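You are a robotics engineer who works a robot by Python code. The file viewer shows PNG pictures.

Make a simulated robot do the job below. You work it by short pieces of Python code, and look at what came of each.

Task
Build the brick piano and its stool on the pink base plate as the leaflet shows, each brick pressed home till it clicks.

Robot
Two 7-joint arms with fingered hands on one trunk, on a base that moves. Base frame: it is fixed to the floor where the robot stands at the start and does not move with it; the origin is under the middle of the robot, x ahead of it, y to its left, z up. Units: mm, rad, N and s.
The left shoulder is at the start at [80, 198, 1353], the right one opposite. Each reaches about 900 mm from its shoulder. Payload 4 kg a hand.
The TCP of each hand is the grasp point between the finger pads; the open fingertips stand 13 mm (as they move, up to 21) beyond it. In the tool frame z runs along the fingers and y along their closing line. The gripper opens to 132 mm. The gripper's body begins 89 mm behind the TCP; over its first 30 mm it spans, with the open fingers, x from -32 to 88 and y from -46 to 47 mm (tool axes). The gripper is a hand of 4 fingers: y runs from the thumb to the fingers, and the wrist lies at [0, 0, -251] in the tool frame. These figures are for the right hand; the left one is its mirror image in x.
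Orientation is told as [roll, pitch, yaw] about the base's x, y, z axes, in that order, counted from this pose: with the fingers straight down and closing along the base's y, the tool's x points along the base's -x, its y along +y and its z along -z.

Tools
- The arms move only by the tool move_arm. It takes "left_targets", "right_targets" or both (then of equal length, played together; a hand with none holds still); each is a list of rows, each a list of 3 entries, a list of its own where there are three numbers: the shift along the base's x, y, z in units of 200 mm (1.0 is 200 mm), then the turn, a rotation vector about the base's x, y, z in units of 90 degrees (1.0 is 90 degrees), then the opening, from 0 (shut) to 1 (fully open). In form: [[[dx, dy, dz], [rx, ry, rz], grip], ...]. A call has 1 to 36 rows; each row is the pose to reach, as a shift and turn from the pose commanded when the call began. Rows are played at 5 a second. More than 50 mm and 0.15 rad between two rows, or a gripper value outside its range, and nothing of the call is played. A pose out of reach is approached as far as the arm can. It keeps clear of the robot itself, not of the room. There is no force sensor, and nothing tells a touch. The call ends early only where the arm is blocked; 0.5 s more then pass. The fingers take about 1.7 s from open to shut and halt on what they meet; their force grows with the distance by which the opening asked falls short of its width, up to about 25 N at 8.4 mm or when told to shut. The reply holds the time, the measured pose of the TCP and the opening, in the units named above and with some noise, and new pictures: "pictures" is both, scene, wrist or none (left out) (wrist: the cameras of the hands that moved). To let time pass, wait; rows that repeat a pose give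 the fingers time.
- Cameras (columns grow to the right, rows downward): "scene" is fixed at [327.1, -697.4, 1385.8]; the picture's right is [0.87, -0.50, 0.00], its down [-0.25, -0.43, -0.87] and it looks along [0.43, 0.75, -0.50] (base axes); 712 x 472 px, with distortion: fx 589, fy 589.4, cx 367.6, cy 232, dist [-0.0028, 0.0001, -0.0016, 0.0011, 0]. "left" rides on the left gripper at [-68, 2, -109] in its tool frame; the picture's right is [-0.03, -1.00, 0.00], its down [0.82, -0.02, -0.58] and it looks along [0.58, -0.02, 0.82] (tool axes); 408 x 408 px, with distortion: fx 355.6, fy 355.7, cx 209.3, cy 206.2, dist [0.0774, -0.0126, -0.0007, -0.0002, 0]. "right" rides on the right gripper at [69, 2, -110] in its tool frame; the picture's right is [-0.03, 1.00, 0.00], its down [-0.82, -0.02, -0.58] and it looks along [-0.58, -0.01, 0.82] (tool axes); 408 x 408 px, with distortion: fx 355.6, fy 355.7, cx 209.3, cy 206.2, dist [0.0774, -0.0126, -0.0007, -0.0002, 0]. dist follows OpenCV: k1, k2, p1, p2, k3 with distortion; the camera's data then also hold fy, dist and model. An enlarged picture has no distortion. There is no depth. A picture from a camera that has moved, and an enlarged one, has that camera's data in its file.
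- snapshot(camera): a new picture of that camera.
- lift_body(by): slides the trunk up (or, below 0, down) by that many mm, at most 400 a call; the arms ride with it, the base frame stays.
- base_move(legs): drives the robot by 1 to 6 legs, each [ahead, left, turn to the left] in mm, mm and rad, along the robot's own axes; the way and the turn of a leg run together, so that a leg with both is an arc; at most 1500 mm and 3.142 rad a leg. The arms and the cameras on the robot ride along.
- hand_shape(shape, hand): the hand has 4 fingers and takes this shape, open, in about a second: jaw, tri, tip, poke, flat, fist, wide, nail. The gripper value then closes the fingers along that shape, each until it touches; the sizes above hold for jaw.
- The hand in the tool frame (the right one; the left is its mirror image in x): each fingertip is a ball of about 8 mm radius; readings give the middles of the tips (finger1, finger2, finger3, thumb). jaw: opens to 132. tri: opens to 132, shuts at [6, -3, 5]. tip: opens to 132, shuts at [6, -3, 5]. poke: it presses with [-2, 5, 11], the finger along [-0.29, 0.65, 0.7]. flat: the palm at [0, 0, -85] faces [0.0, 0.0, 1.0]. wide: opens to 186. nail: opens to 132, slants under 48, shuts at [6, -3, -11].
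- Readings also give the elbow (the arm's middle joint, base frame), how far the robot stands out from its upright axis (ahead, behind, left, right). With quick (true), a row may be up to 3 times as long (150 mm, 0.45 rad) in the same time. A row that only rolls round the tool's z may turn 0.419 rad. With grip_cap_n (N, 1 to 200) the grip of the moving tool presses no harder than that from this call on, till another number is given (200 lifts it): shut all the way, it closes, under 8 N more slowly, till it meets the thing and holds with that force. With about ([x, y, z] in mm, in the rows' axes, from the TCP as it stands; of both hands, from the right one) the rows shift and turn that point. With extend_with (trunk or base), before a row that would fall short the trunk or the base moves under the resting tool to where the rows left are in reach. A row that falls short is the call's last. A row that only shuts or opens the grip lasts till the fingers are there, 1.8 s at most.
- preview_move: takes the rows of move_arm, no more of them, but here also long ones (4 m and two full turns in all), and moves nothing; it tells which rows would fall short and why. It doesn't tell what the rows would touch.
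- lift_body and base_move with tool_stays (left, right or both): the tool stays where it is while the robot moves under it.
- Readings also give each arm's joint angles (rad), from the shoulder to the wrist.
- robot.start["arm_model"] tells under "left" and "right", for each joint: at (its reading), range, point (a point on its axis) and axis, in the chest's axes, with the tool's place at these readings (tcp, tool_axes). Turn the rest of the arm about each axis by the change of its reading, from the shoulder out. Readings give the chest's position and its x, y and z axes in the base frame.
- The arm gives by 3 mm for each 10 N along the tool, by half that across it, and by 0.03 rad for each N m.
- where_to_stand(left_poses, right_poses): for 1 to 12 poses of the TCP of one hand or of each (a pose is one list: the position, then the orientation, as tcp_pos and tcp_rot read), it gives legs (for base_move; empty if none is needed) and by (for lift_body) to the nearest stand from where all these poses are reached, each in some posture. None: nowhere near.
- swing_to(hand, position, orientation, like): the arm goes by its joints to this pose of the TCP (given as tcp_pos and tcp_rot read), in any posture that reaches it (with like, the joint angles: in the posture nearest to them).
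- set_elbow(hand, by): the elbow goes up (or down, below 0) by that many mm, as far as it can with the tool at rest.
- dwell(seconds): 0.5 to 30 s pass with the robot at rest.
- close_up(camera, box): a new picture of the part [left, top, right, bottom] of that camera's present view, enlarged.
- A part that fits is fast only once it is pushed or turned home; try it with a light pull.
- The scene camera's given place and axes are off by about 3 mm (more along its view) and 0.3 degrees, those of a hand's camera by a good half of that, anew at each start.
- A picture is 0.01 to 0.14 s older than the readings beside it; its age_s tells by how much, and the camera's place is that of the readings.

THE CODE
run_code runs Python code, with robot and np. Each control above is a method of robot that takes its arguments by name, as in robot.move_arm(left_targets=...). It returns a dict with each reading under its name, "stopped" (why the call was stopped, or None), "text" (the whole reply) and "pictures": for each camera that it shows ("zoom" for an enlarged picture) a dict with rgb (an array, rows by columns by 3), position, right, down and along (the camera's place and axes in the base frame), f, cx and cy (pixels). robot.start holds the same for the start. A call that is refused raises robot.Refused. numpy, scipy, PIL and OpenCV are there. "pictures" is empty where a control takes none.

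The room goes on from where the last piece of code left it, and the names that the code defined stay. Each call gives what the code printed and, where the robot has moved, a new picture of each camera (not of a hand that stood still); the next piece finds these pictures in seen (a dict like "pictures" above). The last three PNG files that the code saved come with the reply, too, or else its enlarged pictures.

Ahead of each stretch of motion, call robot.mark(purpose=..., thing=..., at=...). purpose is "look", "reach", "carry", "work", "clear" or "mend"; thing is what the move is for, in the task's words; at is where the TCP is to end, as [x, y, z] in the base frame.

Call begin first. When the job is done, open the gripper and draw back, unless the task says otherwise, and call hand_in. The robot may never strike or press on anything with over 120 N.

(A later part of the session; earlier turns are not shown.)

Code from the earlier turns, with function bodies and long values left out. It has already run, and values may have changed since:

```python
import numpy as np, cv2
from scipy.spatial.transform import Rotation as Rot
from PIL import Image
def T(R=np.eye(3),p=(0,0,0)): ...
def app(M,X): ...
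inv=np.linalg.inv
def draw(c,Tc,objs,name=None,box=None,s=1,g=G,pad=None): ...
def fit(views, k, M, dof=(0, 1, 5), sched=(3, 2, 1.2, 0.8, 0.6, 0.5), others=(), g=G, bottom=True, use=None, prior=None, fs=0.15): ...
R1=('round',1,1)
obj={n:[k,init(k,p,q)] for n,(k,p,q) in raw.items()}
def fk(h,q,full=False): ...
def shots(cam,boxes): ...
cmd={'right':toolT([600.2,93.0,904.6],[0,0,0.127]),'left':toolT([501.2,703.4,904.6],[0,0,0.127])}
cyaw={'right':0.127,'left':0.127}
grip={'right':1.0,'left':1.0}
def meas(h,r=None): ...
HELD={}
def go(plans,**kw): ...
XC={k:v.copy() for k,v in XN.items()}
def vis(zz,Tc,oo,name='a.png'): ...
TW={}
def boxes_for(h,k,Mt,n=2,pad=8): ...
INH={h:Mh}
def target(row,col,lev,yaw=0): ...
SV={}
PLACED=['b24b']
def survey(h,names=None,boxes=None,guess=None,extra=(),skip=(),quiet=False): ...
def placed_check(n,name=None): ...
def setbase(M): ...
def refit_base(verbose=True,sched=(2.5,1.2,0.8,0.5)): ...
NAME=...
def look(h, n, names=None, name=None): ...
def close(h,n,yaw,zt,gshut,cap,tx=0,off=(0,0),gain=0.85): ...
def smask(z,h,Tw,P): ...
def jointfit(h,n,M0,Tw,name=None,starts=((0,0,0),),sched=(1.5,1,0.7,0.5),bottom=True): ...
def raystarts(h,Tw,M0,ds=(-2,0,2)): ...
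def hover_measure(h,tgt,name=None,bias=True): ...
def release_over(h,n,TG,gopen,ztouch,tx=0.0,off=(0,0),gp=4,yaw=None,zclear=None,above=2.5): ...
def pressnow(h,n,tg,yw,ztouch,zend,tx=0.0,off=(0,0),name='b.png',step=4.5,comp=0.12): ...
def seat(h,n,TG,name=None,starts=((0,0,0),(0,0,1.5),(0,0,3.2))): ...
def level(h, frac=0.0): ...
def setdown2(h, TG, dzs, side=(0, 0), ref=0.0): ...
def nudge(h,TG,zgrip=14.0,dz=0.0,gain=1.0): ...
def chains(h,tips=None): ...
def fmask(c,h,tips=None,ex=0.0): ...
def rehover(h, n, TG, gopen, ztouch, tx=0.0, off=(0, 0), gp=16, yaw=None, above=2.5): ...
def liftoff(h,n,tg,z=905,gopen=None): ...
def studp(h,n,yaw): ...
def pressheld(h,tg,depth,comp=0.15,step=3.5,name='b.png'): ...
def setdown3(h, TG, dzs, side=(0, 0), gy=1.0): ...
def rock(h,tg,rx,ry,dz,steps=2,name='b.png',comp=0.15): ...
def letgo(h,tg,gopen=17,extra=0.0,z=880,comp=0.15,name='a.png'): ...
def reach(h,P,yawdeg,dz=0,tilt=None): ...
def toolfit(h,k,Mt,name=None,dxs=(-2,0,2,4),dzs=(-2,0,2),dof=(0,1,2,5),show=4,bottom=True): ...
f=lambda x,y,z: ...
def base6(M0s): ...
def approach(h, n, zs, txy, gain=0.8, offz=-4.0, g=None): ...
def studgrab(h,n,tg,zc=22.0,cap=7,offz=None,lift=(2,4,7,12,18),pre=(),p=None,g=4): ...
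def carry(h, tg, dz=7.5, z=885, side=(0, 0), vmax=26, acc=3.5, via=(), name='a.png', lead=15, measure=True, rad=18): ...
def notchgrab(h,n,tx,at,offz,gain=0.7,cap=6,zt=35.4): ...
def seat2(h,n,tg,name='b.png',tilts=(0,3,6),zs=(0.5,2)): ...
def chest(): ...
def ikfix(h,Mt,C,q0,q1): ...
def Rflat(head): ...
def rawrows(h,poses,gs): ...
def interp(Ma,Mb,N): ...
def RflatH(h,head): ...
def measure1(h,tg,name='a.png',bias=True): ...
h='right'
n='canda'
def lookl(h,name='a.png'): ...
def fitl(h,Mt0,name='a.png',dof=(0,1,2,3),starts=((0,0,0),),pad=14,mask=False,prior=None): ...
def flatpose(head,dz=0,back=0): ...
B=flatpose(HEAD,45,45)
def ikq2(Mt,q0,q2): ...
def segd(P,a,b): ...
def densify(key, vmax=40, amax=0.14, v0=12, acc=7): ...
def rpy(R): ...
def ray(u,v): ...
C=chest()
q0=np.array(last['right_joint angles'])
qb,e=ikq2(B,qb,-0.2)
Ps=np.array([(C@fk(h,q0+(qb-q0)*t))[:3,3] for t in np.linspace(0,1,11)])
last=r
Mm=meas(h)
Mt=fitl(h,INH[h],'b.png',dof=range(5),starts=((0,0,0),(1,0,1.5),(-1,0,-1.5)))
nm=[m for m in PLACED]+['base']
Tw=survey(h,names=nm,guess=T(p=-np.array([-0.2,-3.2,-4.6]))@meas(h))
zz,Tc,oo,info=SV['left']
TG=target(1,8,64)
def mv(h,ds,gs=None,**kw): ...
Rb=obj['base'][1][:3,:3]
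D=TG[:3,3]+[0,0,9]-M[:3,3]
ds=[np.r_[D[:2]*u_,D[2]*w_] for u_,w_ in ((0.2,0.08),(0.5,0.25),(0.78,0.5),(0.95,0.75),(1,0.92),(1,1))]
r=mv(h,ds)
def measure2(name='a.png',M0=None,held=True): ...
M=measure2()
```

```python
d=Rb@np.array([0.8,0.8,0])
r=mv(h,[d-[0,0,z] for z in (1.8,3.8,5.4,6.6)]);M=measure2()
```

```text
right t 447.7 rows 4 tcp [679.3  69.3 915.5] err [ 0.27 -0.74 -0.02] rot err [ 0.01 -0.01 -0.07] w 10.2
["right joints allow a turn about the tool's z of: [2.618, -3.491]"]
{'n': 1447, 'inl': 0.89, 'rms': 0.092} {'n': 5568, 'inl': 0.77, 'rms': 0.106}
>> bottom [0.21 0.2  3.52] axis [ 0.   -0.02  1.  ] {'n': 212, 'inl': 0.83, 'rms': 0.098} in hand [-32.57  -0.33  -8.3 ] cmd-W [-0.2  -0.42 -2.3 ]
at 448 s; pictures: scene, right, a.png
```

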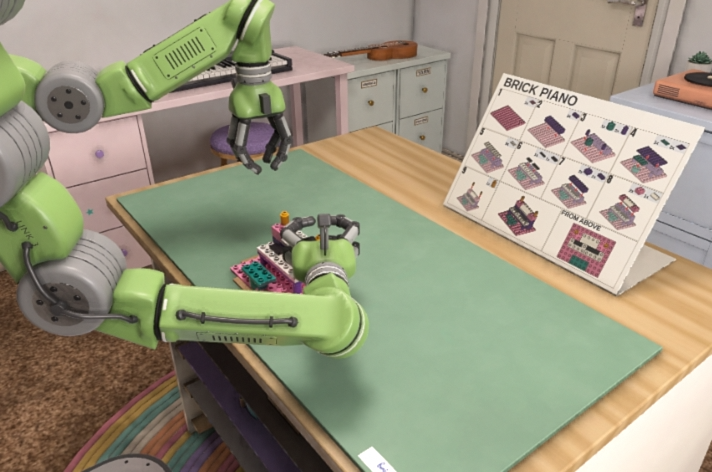

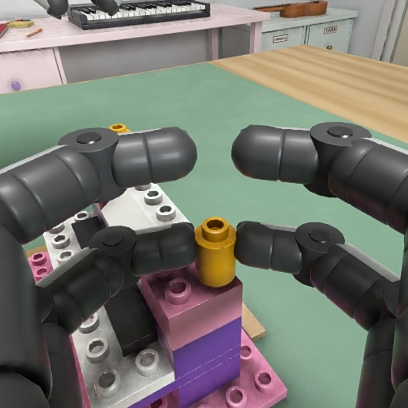

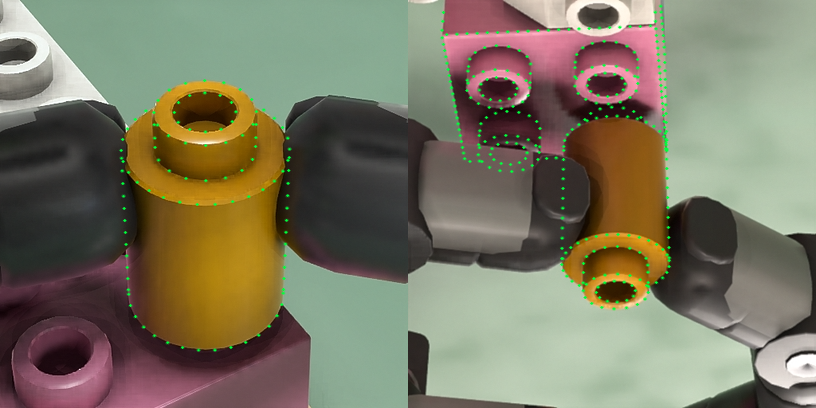

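```python
robot.mark(purpose='work',thing=NAME[n],at=[float(v) for v in cmd[h][:3,3]-[0,0,3.5]])
r=mv(h,[np.array([0,0,-z]) for z in (0.3,0.6,2.2,3.8,5.2)],gs=[6]*5,grip_cap_n=8);print(r[h+'_fingertips']);M=measure2()
```

```text
right t 449.4 rows 5 tcp [680.1  69.2 910.9] err [ 1.07 -0.84  0.58] rot err [-0.03 -0.03 -0.07] w 6.4
["right joints allow a turn about the tool's z of: [2.618, -3.491]"]
[[18.1, 11.8, -11.3], [-18.1, 12.5, -9.5], [-18.6, -13.1, -10.4], [19.1, -10.2, -11.2]]
{'n': 1449, 'inl': 0.9, 'rms': 0.092} {'n': 5576, 'inl': 0.77, 'rms': 0.104}
>> bottom [-0.11 -0.04 -0.1 ] axis [0.07 0.01 1.  ] {'n': 196, 'inl': 0.66, 'rms': 0.127} in hand [-31.63  -0.68  -8.53] cmd-W [-0.3  -0.25 -2.94]
at 449 s; pictures: scene, right, a.png
```

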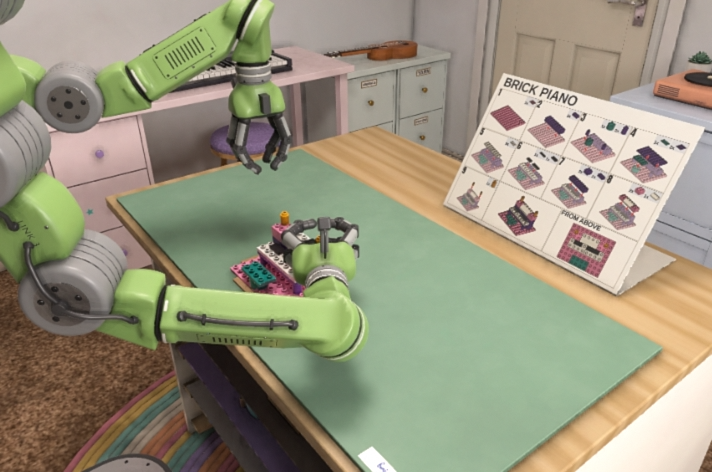

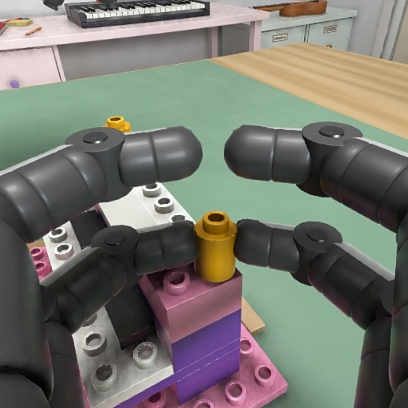

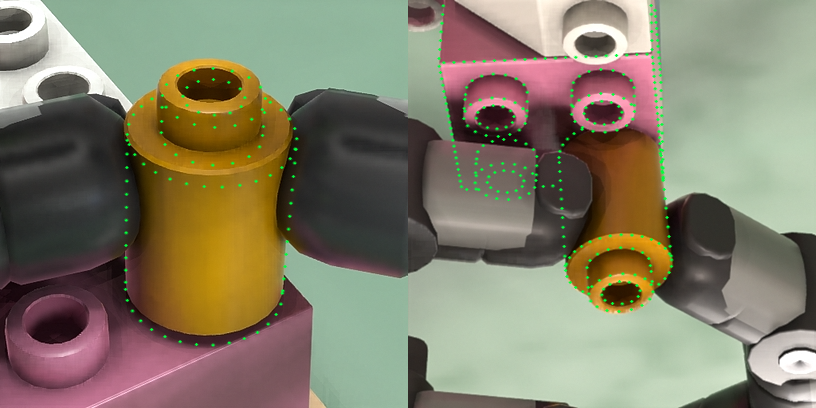

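```python
def measure3(name='a.png',scene=False):
    TG=target(1,8,64);nm=[m for m in PLACED if m!='canda']+['base']
    Tw=survey('right',names=nm,guess=T(p=-np.array([0.5,-1.0,-1.5]))@meas('right'),quiet=True);TwL=survey('left',names=nm,quiet=True);TcL=TwL@XC['left'];TcR=Tw@XC['right']
    zr=shots('right',boxes_for('right',R1,inv(Tw)@TG,n=1,pad=20))[0];zl=shots('left',boxes_for('left',R1,inv(TwL)@TG,n=1,pad=18))[0]
    dv=cmd['right'][:3,2];ax=np.cross([0,0,1.],dv);res=[];oth=[tuple(obj[m]) for m in nm if m!='base']
    for t in (0,4,8,12):
        for z in (0,1.5,3):
            M0=T(Rot.from_rotvec(ax*np.radians(t)).as_matrix()@TG[:3,:3],TG[:3,3]+[0,0,z])
            M,info=fit([(zr,TcR),(zl,TcL)],R1,M0,dof=range(5),sched=(1.5,1,0.7,0.5),others=oth);res.append((info['inl']-0.02*info['rms'],M,info))
    res.sort(key=lambda t:-t[0]);_,M,info=res[0]
    Image.fromarray(np.hstack([draw(zr,TcR,[(R1,M)]),draw(zl,TcL,[(R1,M)])])).save(name)
    print('>> bottom',Rb.T@(M[:3,3]-TG[:3,3]),'axis',Rb.T@M[:3,2],info,'in hand',(inv(Tw)@M)[:3,3],'grip pt',app(inv(Tw)@M,[0,0,14.5]),'cmd-W',cmd['right'][:3,3]-Tw[:3,3]);TW['right']=Tw;return M
M=measure3()
```

```text
>> bottom [0.1  0.31 0.55] axis [0.07 0.04 1.  ] {'n': 205, 'inl': 0.87, 'rms': 0.095} in hand [-30.99  -0.67  -8.12] grip pt [-16.53  -0.09  -7.13] cmd-W [-0.3  -0.25 -2.94]
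at 449 s; pictures: a.png
```

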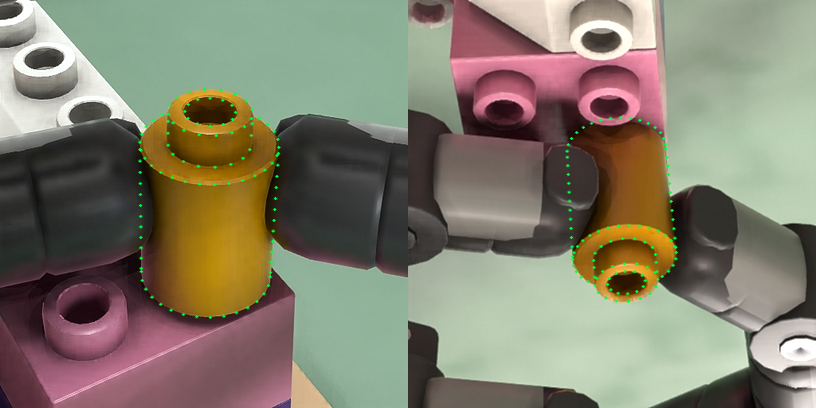

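```python
d=-Rb@np.array([0.87,0.5,0])*1.5
r=mv(h,[d*0.6-[0,0,0.6],d-[0,0,1.5]]);print(r[h+'_fingertips']);M=measure3()
```

```text
right t 450.3 rows 2 tcp [679.6  69.4 909.5] err [1.77 0.27 0.68] rot err [-0.02 -0.04 -0.13] w 6.7
["right joints allow a turn about the tool's z of: [2.618, -3.491]"]
[[18.1, 11.8, -11.3], [-18.3, 12.8, -10.1], [-18.6, -13.1, -10.4], [19.1, -10.2, -11.2]]
>> bottom [ 0.11  0.18 -0.1 ] axis [ 0.   -0.01  1.  ] {'n': 204, 'inl': 0.84, 'rms': 0.097} in hand [-30.62  -0.14  -7.87] grip pt [-16.12  -0.02  -7.91] cmd-W [-0.91 -1.   -3.44]
at 450 s; pictures: scene, right, a.png
```

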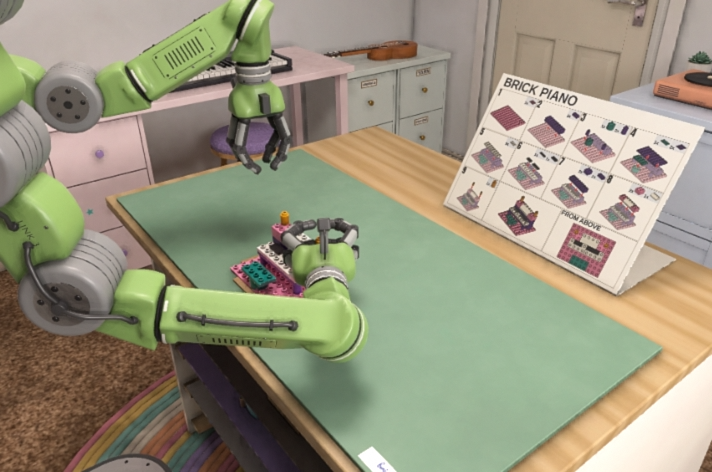

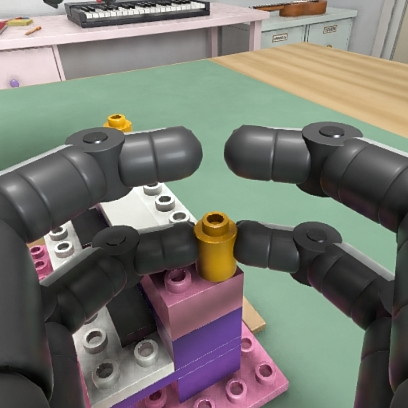

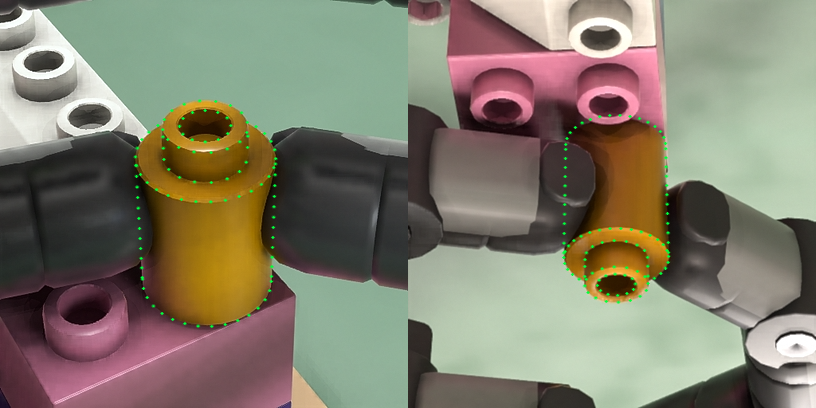

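```python
dv=cmd[h][:3,2].copy();back=Rb@np.array([0.87,0.5,0])*0.7
obj[n][1]=target(1,8,64);PLACED.append(n);del HELD[h]
up=lambda z,f=0:back+dv*f+np.array([0,0,z])
r=mv(h,[up(1.5),up(2),up(3),up(12),up(22,2),up(25,3),up(25,3),up(25,3)],gs=[12,22,22,22,22,12,0,0],grip_cap_n=8);print(r[h+'_fingertips'])
M=measure3()
```

```text
right t 453.7 rows 8 tcp [678.3  72.6 932.7] err [-1.21  0.26 -1.12] rot err [-0.05  0.   -0.13] w 0.0
["right joints allow a turn about the tool's z of: [2.443, -3.491]"]
[[18.1, 5.5, -10.9], [-18.5, 4.7, -10.7], [-17.7, -6.0, -11.3], [19.1, -5.9, -10.9]]
>> bottom [0.07 0.23 0.06] axis [-0.   -0.01  1.  ] {'n': 207, 'inl': 0.84, 'rms': 0.094} in hand [-53.86   0.54 -11.99] grip pt [-39.36   0.61 -12.12] cmd-W [-0.06 -1.86 -1.84]
at 454 s; pictures: scene, right, a.png
```

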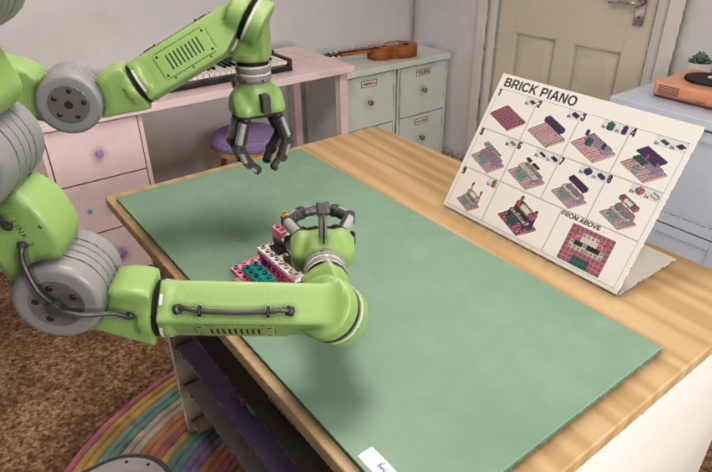

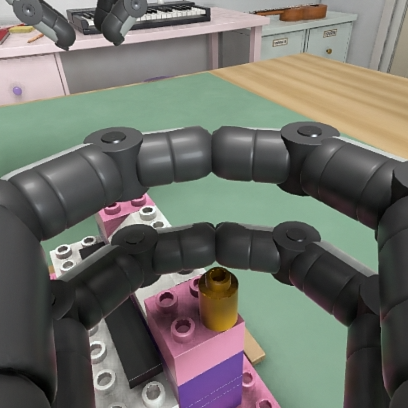

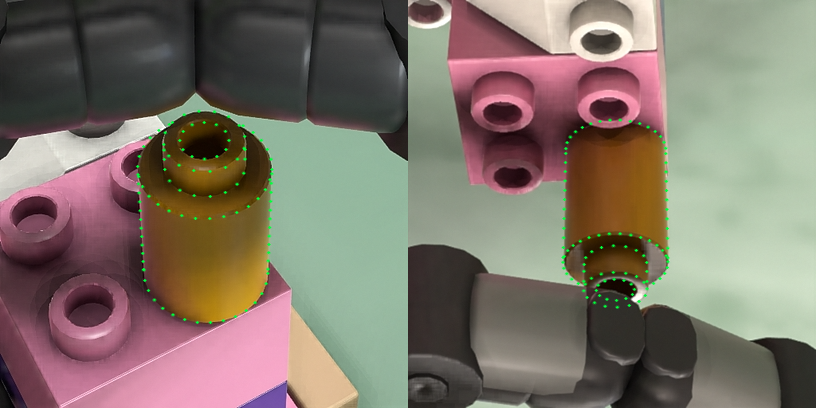

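```python
p=cmd[h][:3,3]
robot.mark(purpose='work',thing='orange round brick',at=[float(p[0]),float(p[1]),float(p[2]-10.5)])
r=mv(h,[(0,0,-z) for z in (4,7,9,10.5)])
print(cmd[h][:3,3],meas('right')[:3,3])
M=measure3()
```

```text
right t 454.9 rows 4 tcp [681.   72.3 926.3] err [ 1.49 -0.04  2.98] rot err [-0.03 -0.1  -0.13] w 0.0
["right joints allow a turn about the tool's z of: [2.443, -3.491]"]
[679.51  72.34 923.32] [681.   72.3 926.3]
>> bottom [ 0.12  0.18 -0.11] axis [ 0. -0.  1.] {'n': 205, 'inl': 0.61, 'rms': 0.072} in hand [-47.3   -0.06 -12.19] grip pt [-32.8    0.04 -12.19] cmd-W [-0.59 -1.86 -5.61]
at 455 s; pictures: scene, right, a.png
```

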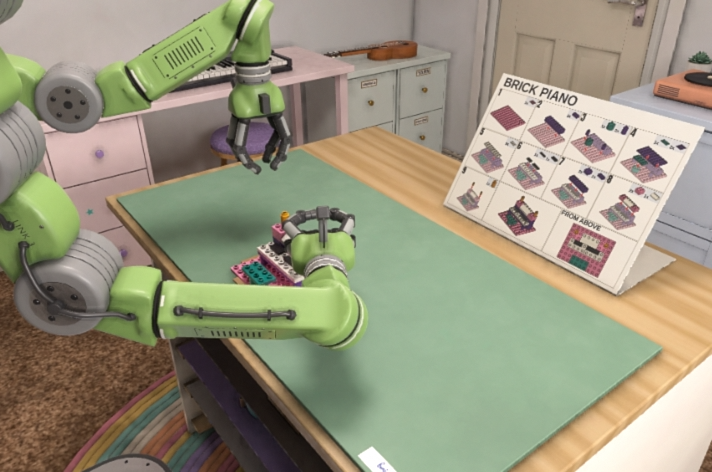

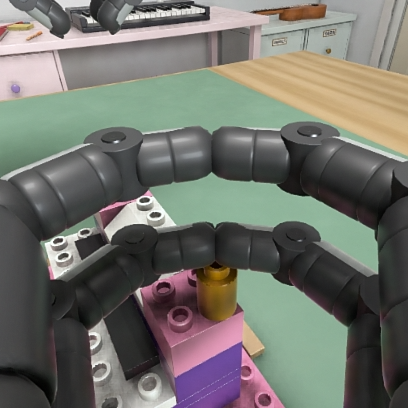

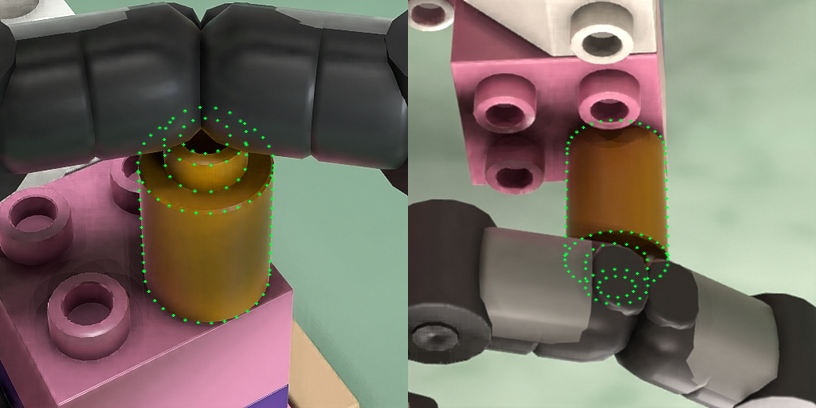

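```python
dv=cmd[h][:3,2].copy();p=cmd[h][:3,3].copy()
ds=[np.array([0,0,12.]),np.array([0,0,32.])-dv*8,np.array([0,0,52.])-dv*35,np.array([0,0,66.])-dv*70,np.array([0,0,76.])-dv*105,np.array([0,0,80.])-dv*130]
print(p+ds[-1])
rows=[[list(map(float,d/200)),[0,0,0],g] for d,g in zip(ds,(0,0,0.1,0.25,0.4,0.5))]
pv=robot.preview_move(right_targets=rows);print(pv['text'])
```

```text
[ 630.81  -48.2  1003.32]
every row is in reach
right fingertips at the last pose, as now bent (base frame): [[631.0, -60.0, 1021.0], [631.0, -60.0, 985.0], [621.0, -56.0, 985.0], [621.0, -56.0, 1022.0]]
at 455 s; pictures: scene
```

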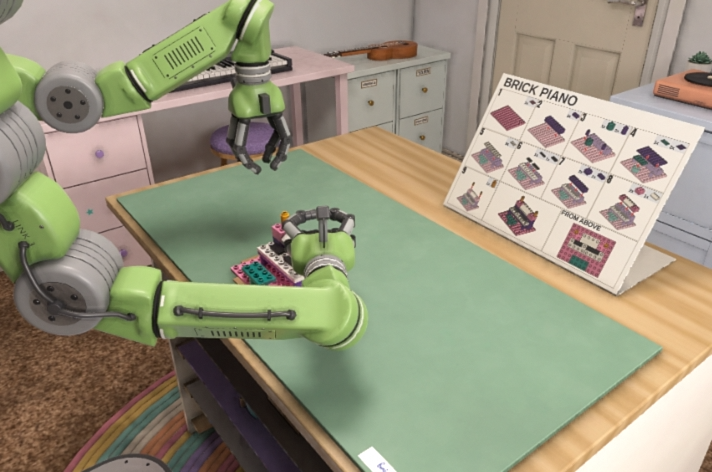

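```python
up=lambda z:np.array([0,0,float(z)])
ds=[up(12),up(28)-dv*8,up(38)-dv*35,up(40)-dv*75,up(40)-dv*115,up(40)-dv*155,up(40)-dv*185,up(40)-dv*200]
gs=[0,0,8,22,38,54,70,84]
rows=[[list(map(float,d/200)),[0,0,0],g/132] for d,g in zip(ds,gs)]
pv=robot.preview_move(right_targets=rows);print(pv['text'])
if 'every row is in reach' in pv['text']:
    robot.mark(purpose='clear',thing='orange round brick',at=[float(v) for v in p+ds[-1]])
    r=mv(h,ds,gs=gs)
    print(r['text'] if isinstance(r,dict) else r)
```

```text
right hand would fall short: row 8 (row 8: joint 4, 6 at its end (1 is at the shoulder); short by 12.0 mm and 0.0 rad; the last pose is in reach with the trunk moved by 50.0 mm; with extend_with the robot looks for a place from which the rows are in reach)
right fingertips at the last pose, as now bent (base frame): [[605.0, -125.0, 981.0], [605.0, -125.0, 945.0], [595.0, -121.0, 945.0], [595.0, -121.0, 982.0]]
at 455 s; pictures: scene
```

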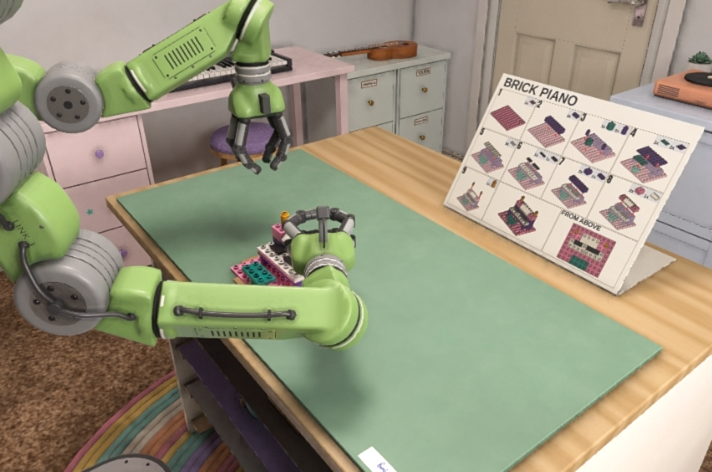

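```python
ex=np.array([1.,0,0])
ds=[up(12),up(28)-dv*8,up(38)-dv*35+ex*4,up(40)-dv*72+ex*14,up(40)-dv*110+ex*26,up(40)-dv*142+ex*36,up(40)-dv*160+ex*40]
gs=[0,0,10,28,46,64,82]
rows=[[list(map(float,d/200)),[0,0,0],g/132] for d,g in zip(ds,gs)]
dl=[np.array([0,0.5,1.])*s for s in (4,12,24,36,48,56,60)];gl=[22,32,42,52,62,72,82]
rl=[[list(map(float,d/200)),[0,0,0],g/132] for d,g in zip(dl,gl)]
pv=robot.preview_move(right_targets=rows,left_targets=rl);print(pv['text'])
if 'every row is in reach' in pv['text'] and 'short' not in pv['text']:
    robot.mark(purpose='clear',thing='orange round brick',at=[float(v) for v in p+ds[-1]])
    aR=cmd['right'].copy();aL=cmd['left'].copy()
    r=go({'right':[(T(p=d)@aR,cyaw['right'],g/132) for d,g in zip(ds,gs)],'left':[(T(p=d)@aL,cyaw['left'],g/132) for d,g in zip(dl,gl)]})
```

```text
every row is in reach
left fingertips at the last pose, as now bent (base frame): [[645.0, 317.0, 1017.0], [646.0, 281.0, 1017.0], [679.0, 283.0, 1017.0], [679.0, 319.0, 1017.0]]
right fingertips at the last pose, as now bent (base frame): [[660.0, -88.0, 981.0], [660.0, -88.0, 945.0], [650.0, -84.0, 945.0], [650.0, -84.0, 982.0]]
right t 456.8 rows 7 tcp [658.1 -75.2 962.7] err [-1.47  0.81 -0.62] rot err [-0.05 -0.   -0.01] w 59.6
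left t 456.8 rows 7 tcp [ 662.   300.  1021.4] err [ 2.   0.  -0.6] rot err [0.09 0.2  0.21] w 81.2
["left joints allow a turn about the tool's z of: [2.094, -4.014]", "right joints allow a turn about the tool's z of: [2.094, -4.014]"]
at 457 s; pictures: scene, right, left
```

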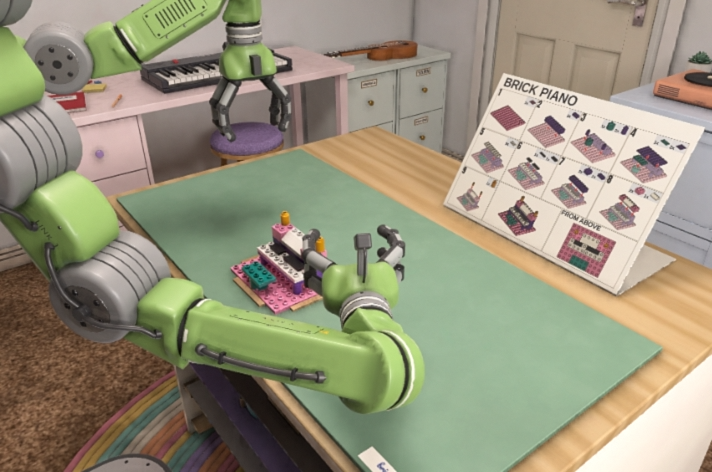

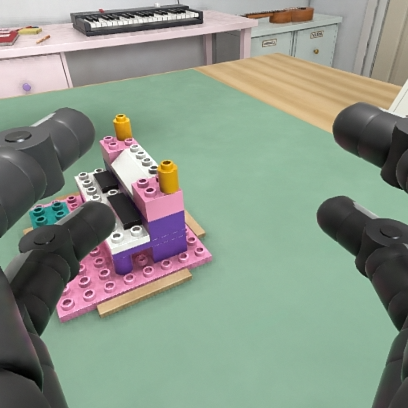

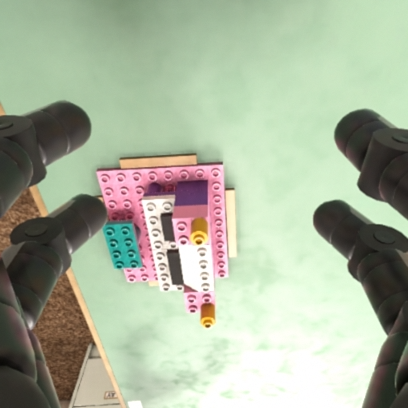

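```python
def cu(c,b): 
    return robot.close_up(camera=c,box=b)['pictures']['zoom']['rgb']
def rs(a,hh=600):
    im=Image.fromarray(np.asarray(a).astype(np.uint8));return np.array(im.resize((int(im.width*hh/im.height),hh),Image.LANCZOS))
a=cu('scene',[222,200,342,320]);b=cu('right',[25,105,235,325]);c=cu('left',[85,145,255,335])
Image.fromarray(np.hstack([rs(a),rs(b),rs(c)])).save('final.png')
l1=cu('scene',[485,180,565,250]);l2=cu('scene',[545,205,630,290])
Image.fromarray(np.hstack([rs(l1),rs(l2)])).save('leaf_final.png')
```

```text
at 457 s; pictures: leaf_final.png
```

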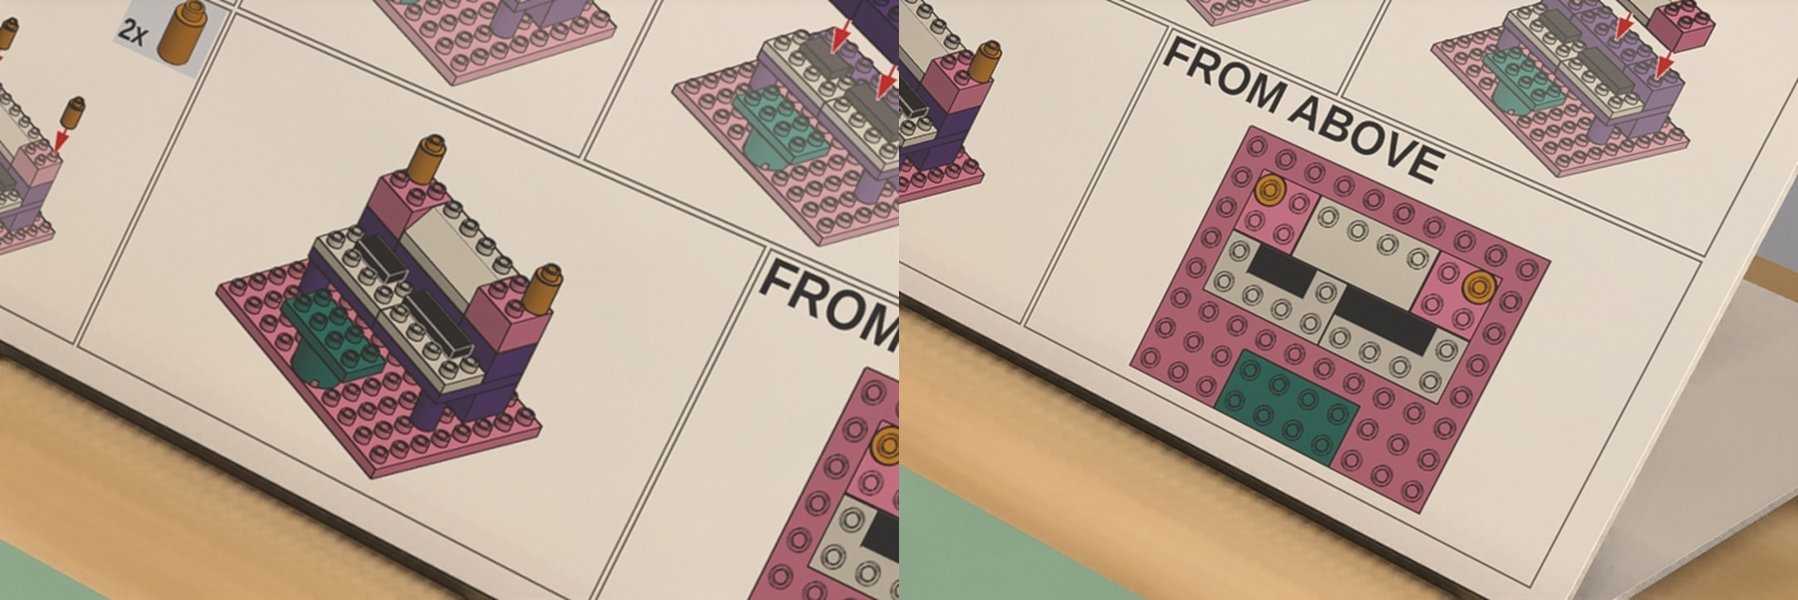

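View /workdir/runs/start0/leafr.png

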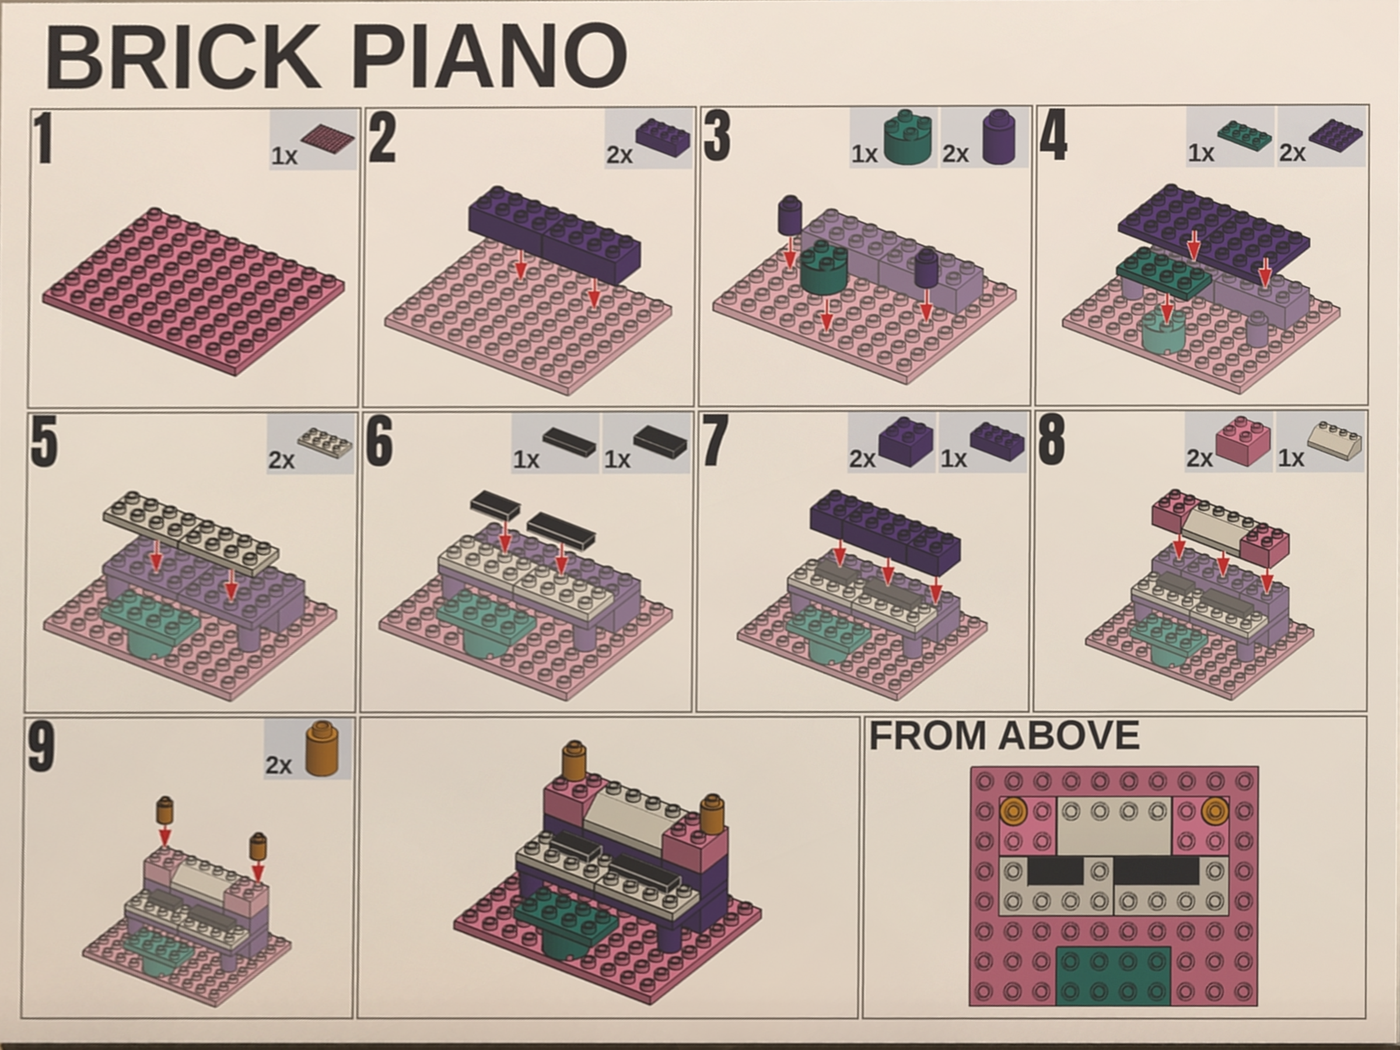

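```python
import os
print(os.getcwd())
Image.fromarray(np.hstack([rs(a),rs(b),rs(c)])).save('final2.png')
try:
    refit_base()
except Exception as e: print('refit',e)
for m in PLACED:
    try: placed_check(m)
    except Exception as e: print(m,e)
Image.fromarray(np.hstack([rs(a),rs(b),rs(c)])).save('final3.png')
```

```text
/workdir/runs/start0
base [-0.09 -0.66 -0.28] home [ 0.02 -0.05 -0.36] {'n': 3752, 'inl': 0.72}
check b24b [0. 0. 0.] {'n': 0, 'inl': 0, 'rms': 9}
check b24a [-0.03 -0.2   6.94] {'n': 48, 'inl': 0.08, 'rms': 0.137}
check tealr [ 2.55  0.43 -0.39] {'n': 45, 'inl': 0.89, 'rms': 0.037}
check lega [0.32 0.   0.  ] {'n': 24, 'inl': 0.92, 'rms': 0.125}
check legb [-0.94  0.    0.  ] {'n': 17, 'inl': 0.41, 'rms': 0.295}
check p44a [ 0.33  0.12 -0.06] {'n': 96, 'inl': 0.73, 'rms': 0.026}
check tealp [ 0.09  0.62 -0.31] {'n': 455, 'inl': 0.91, 'rms': 0.078}
check p44b [-0.33 -0.72 -0.05] {'n': 50, 'inl': 0.92, 'rms': 0.013}
check wpa [-0.01  0.03 -0.28] {'n': 304, 'inl': 0.94, 'rms': 0.044}
check wpb [ 0.03 -0.04 -0.18] {'n': 296, 'inl': 0.81, 'rms': 0.061}
check t2 [-0.18  0.21 -0.79] {'n': 74, 'inl': 0.89, 'rms': 0.058}
check t3 [-0.01  0.77  0.85] {'n': 96, 'inl': 0.91, 'rms': 0.077}
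check b24c [-0.76  0.05  1.34] {'n': 51, 'inl': 0.98, 'rms': 0.017}
check b22a [ 0.7   1.15 -1.15] {'n': 73, 'inl': 0.25, 'rms': 0.25}
check b22b [-0.12 -0.13  0.39] {'n': 34, 'inl': 0.88, 'rms': 0.021}
check slope [ 0.11 -0.25 -0.04] {'n': 305, 'inl': 0.7, 'rms': 0.109}
check pinka [-0.05 -1.89  1.06] {'n': 192, 'inl': 0.31, 'rms': 0.164}
check pinkb [ 0.02 -0.33 -0.13] {'n': 200, 'inl': 0.94, 'rms': 0.059}
check candb [-0.09  0.    0.  ] {'n': 90, 'inl': 0.71, 'rms': 0.126}
check canda [0.08 0.   0.  ] {'n': 88, 'inl': 0.6, 'rms': 0.155}
at 457 s; pictures: none, as the robot has not moved
```

View /workdir/runs/start0/final3.png

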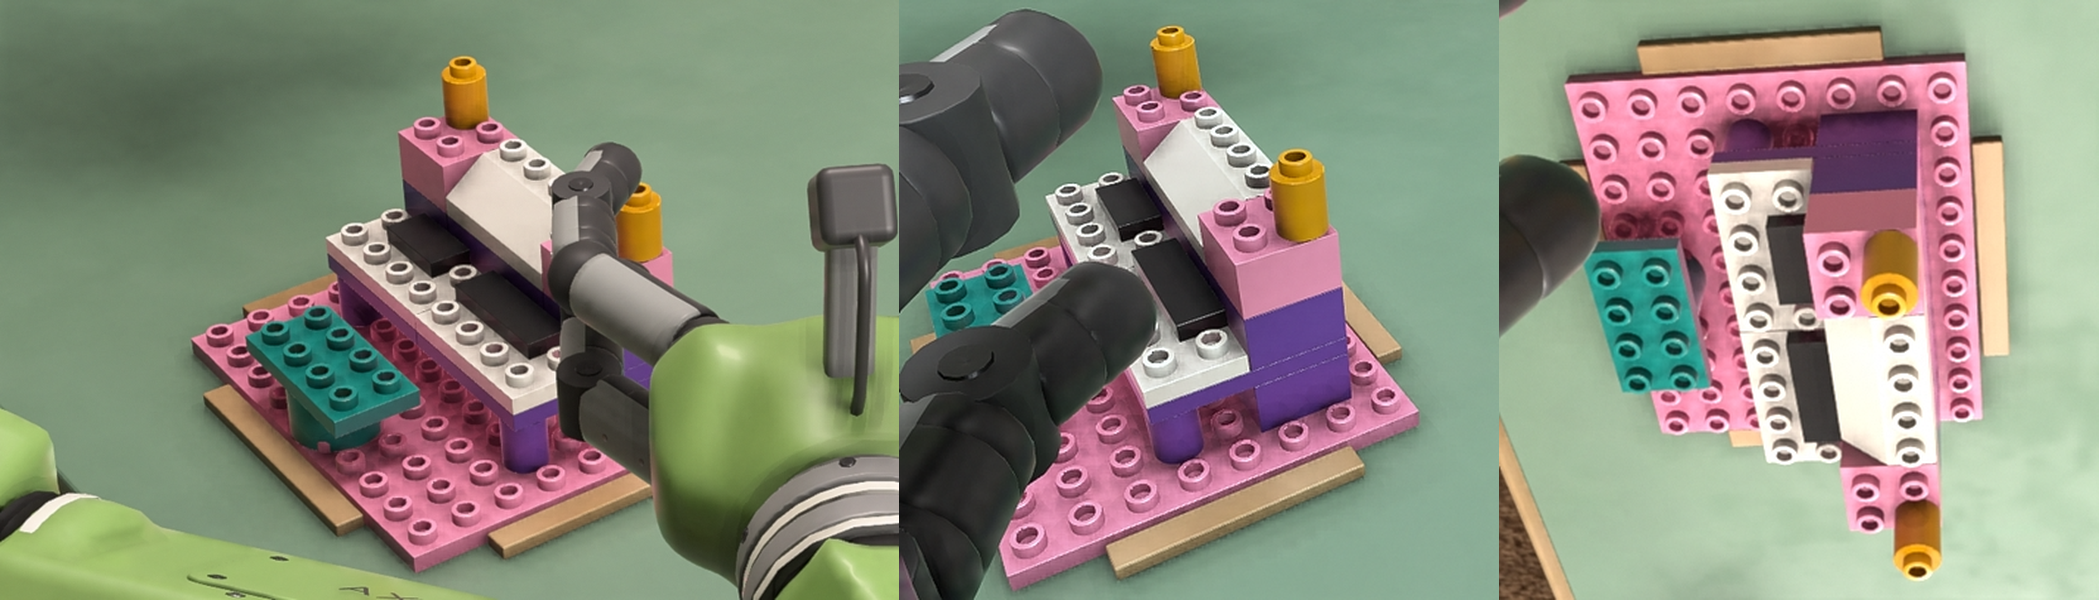

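Request:
hand_in()

```text
Handed in.
```

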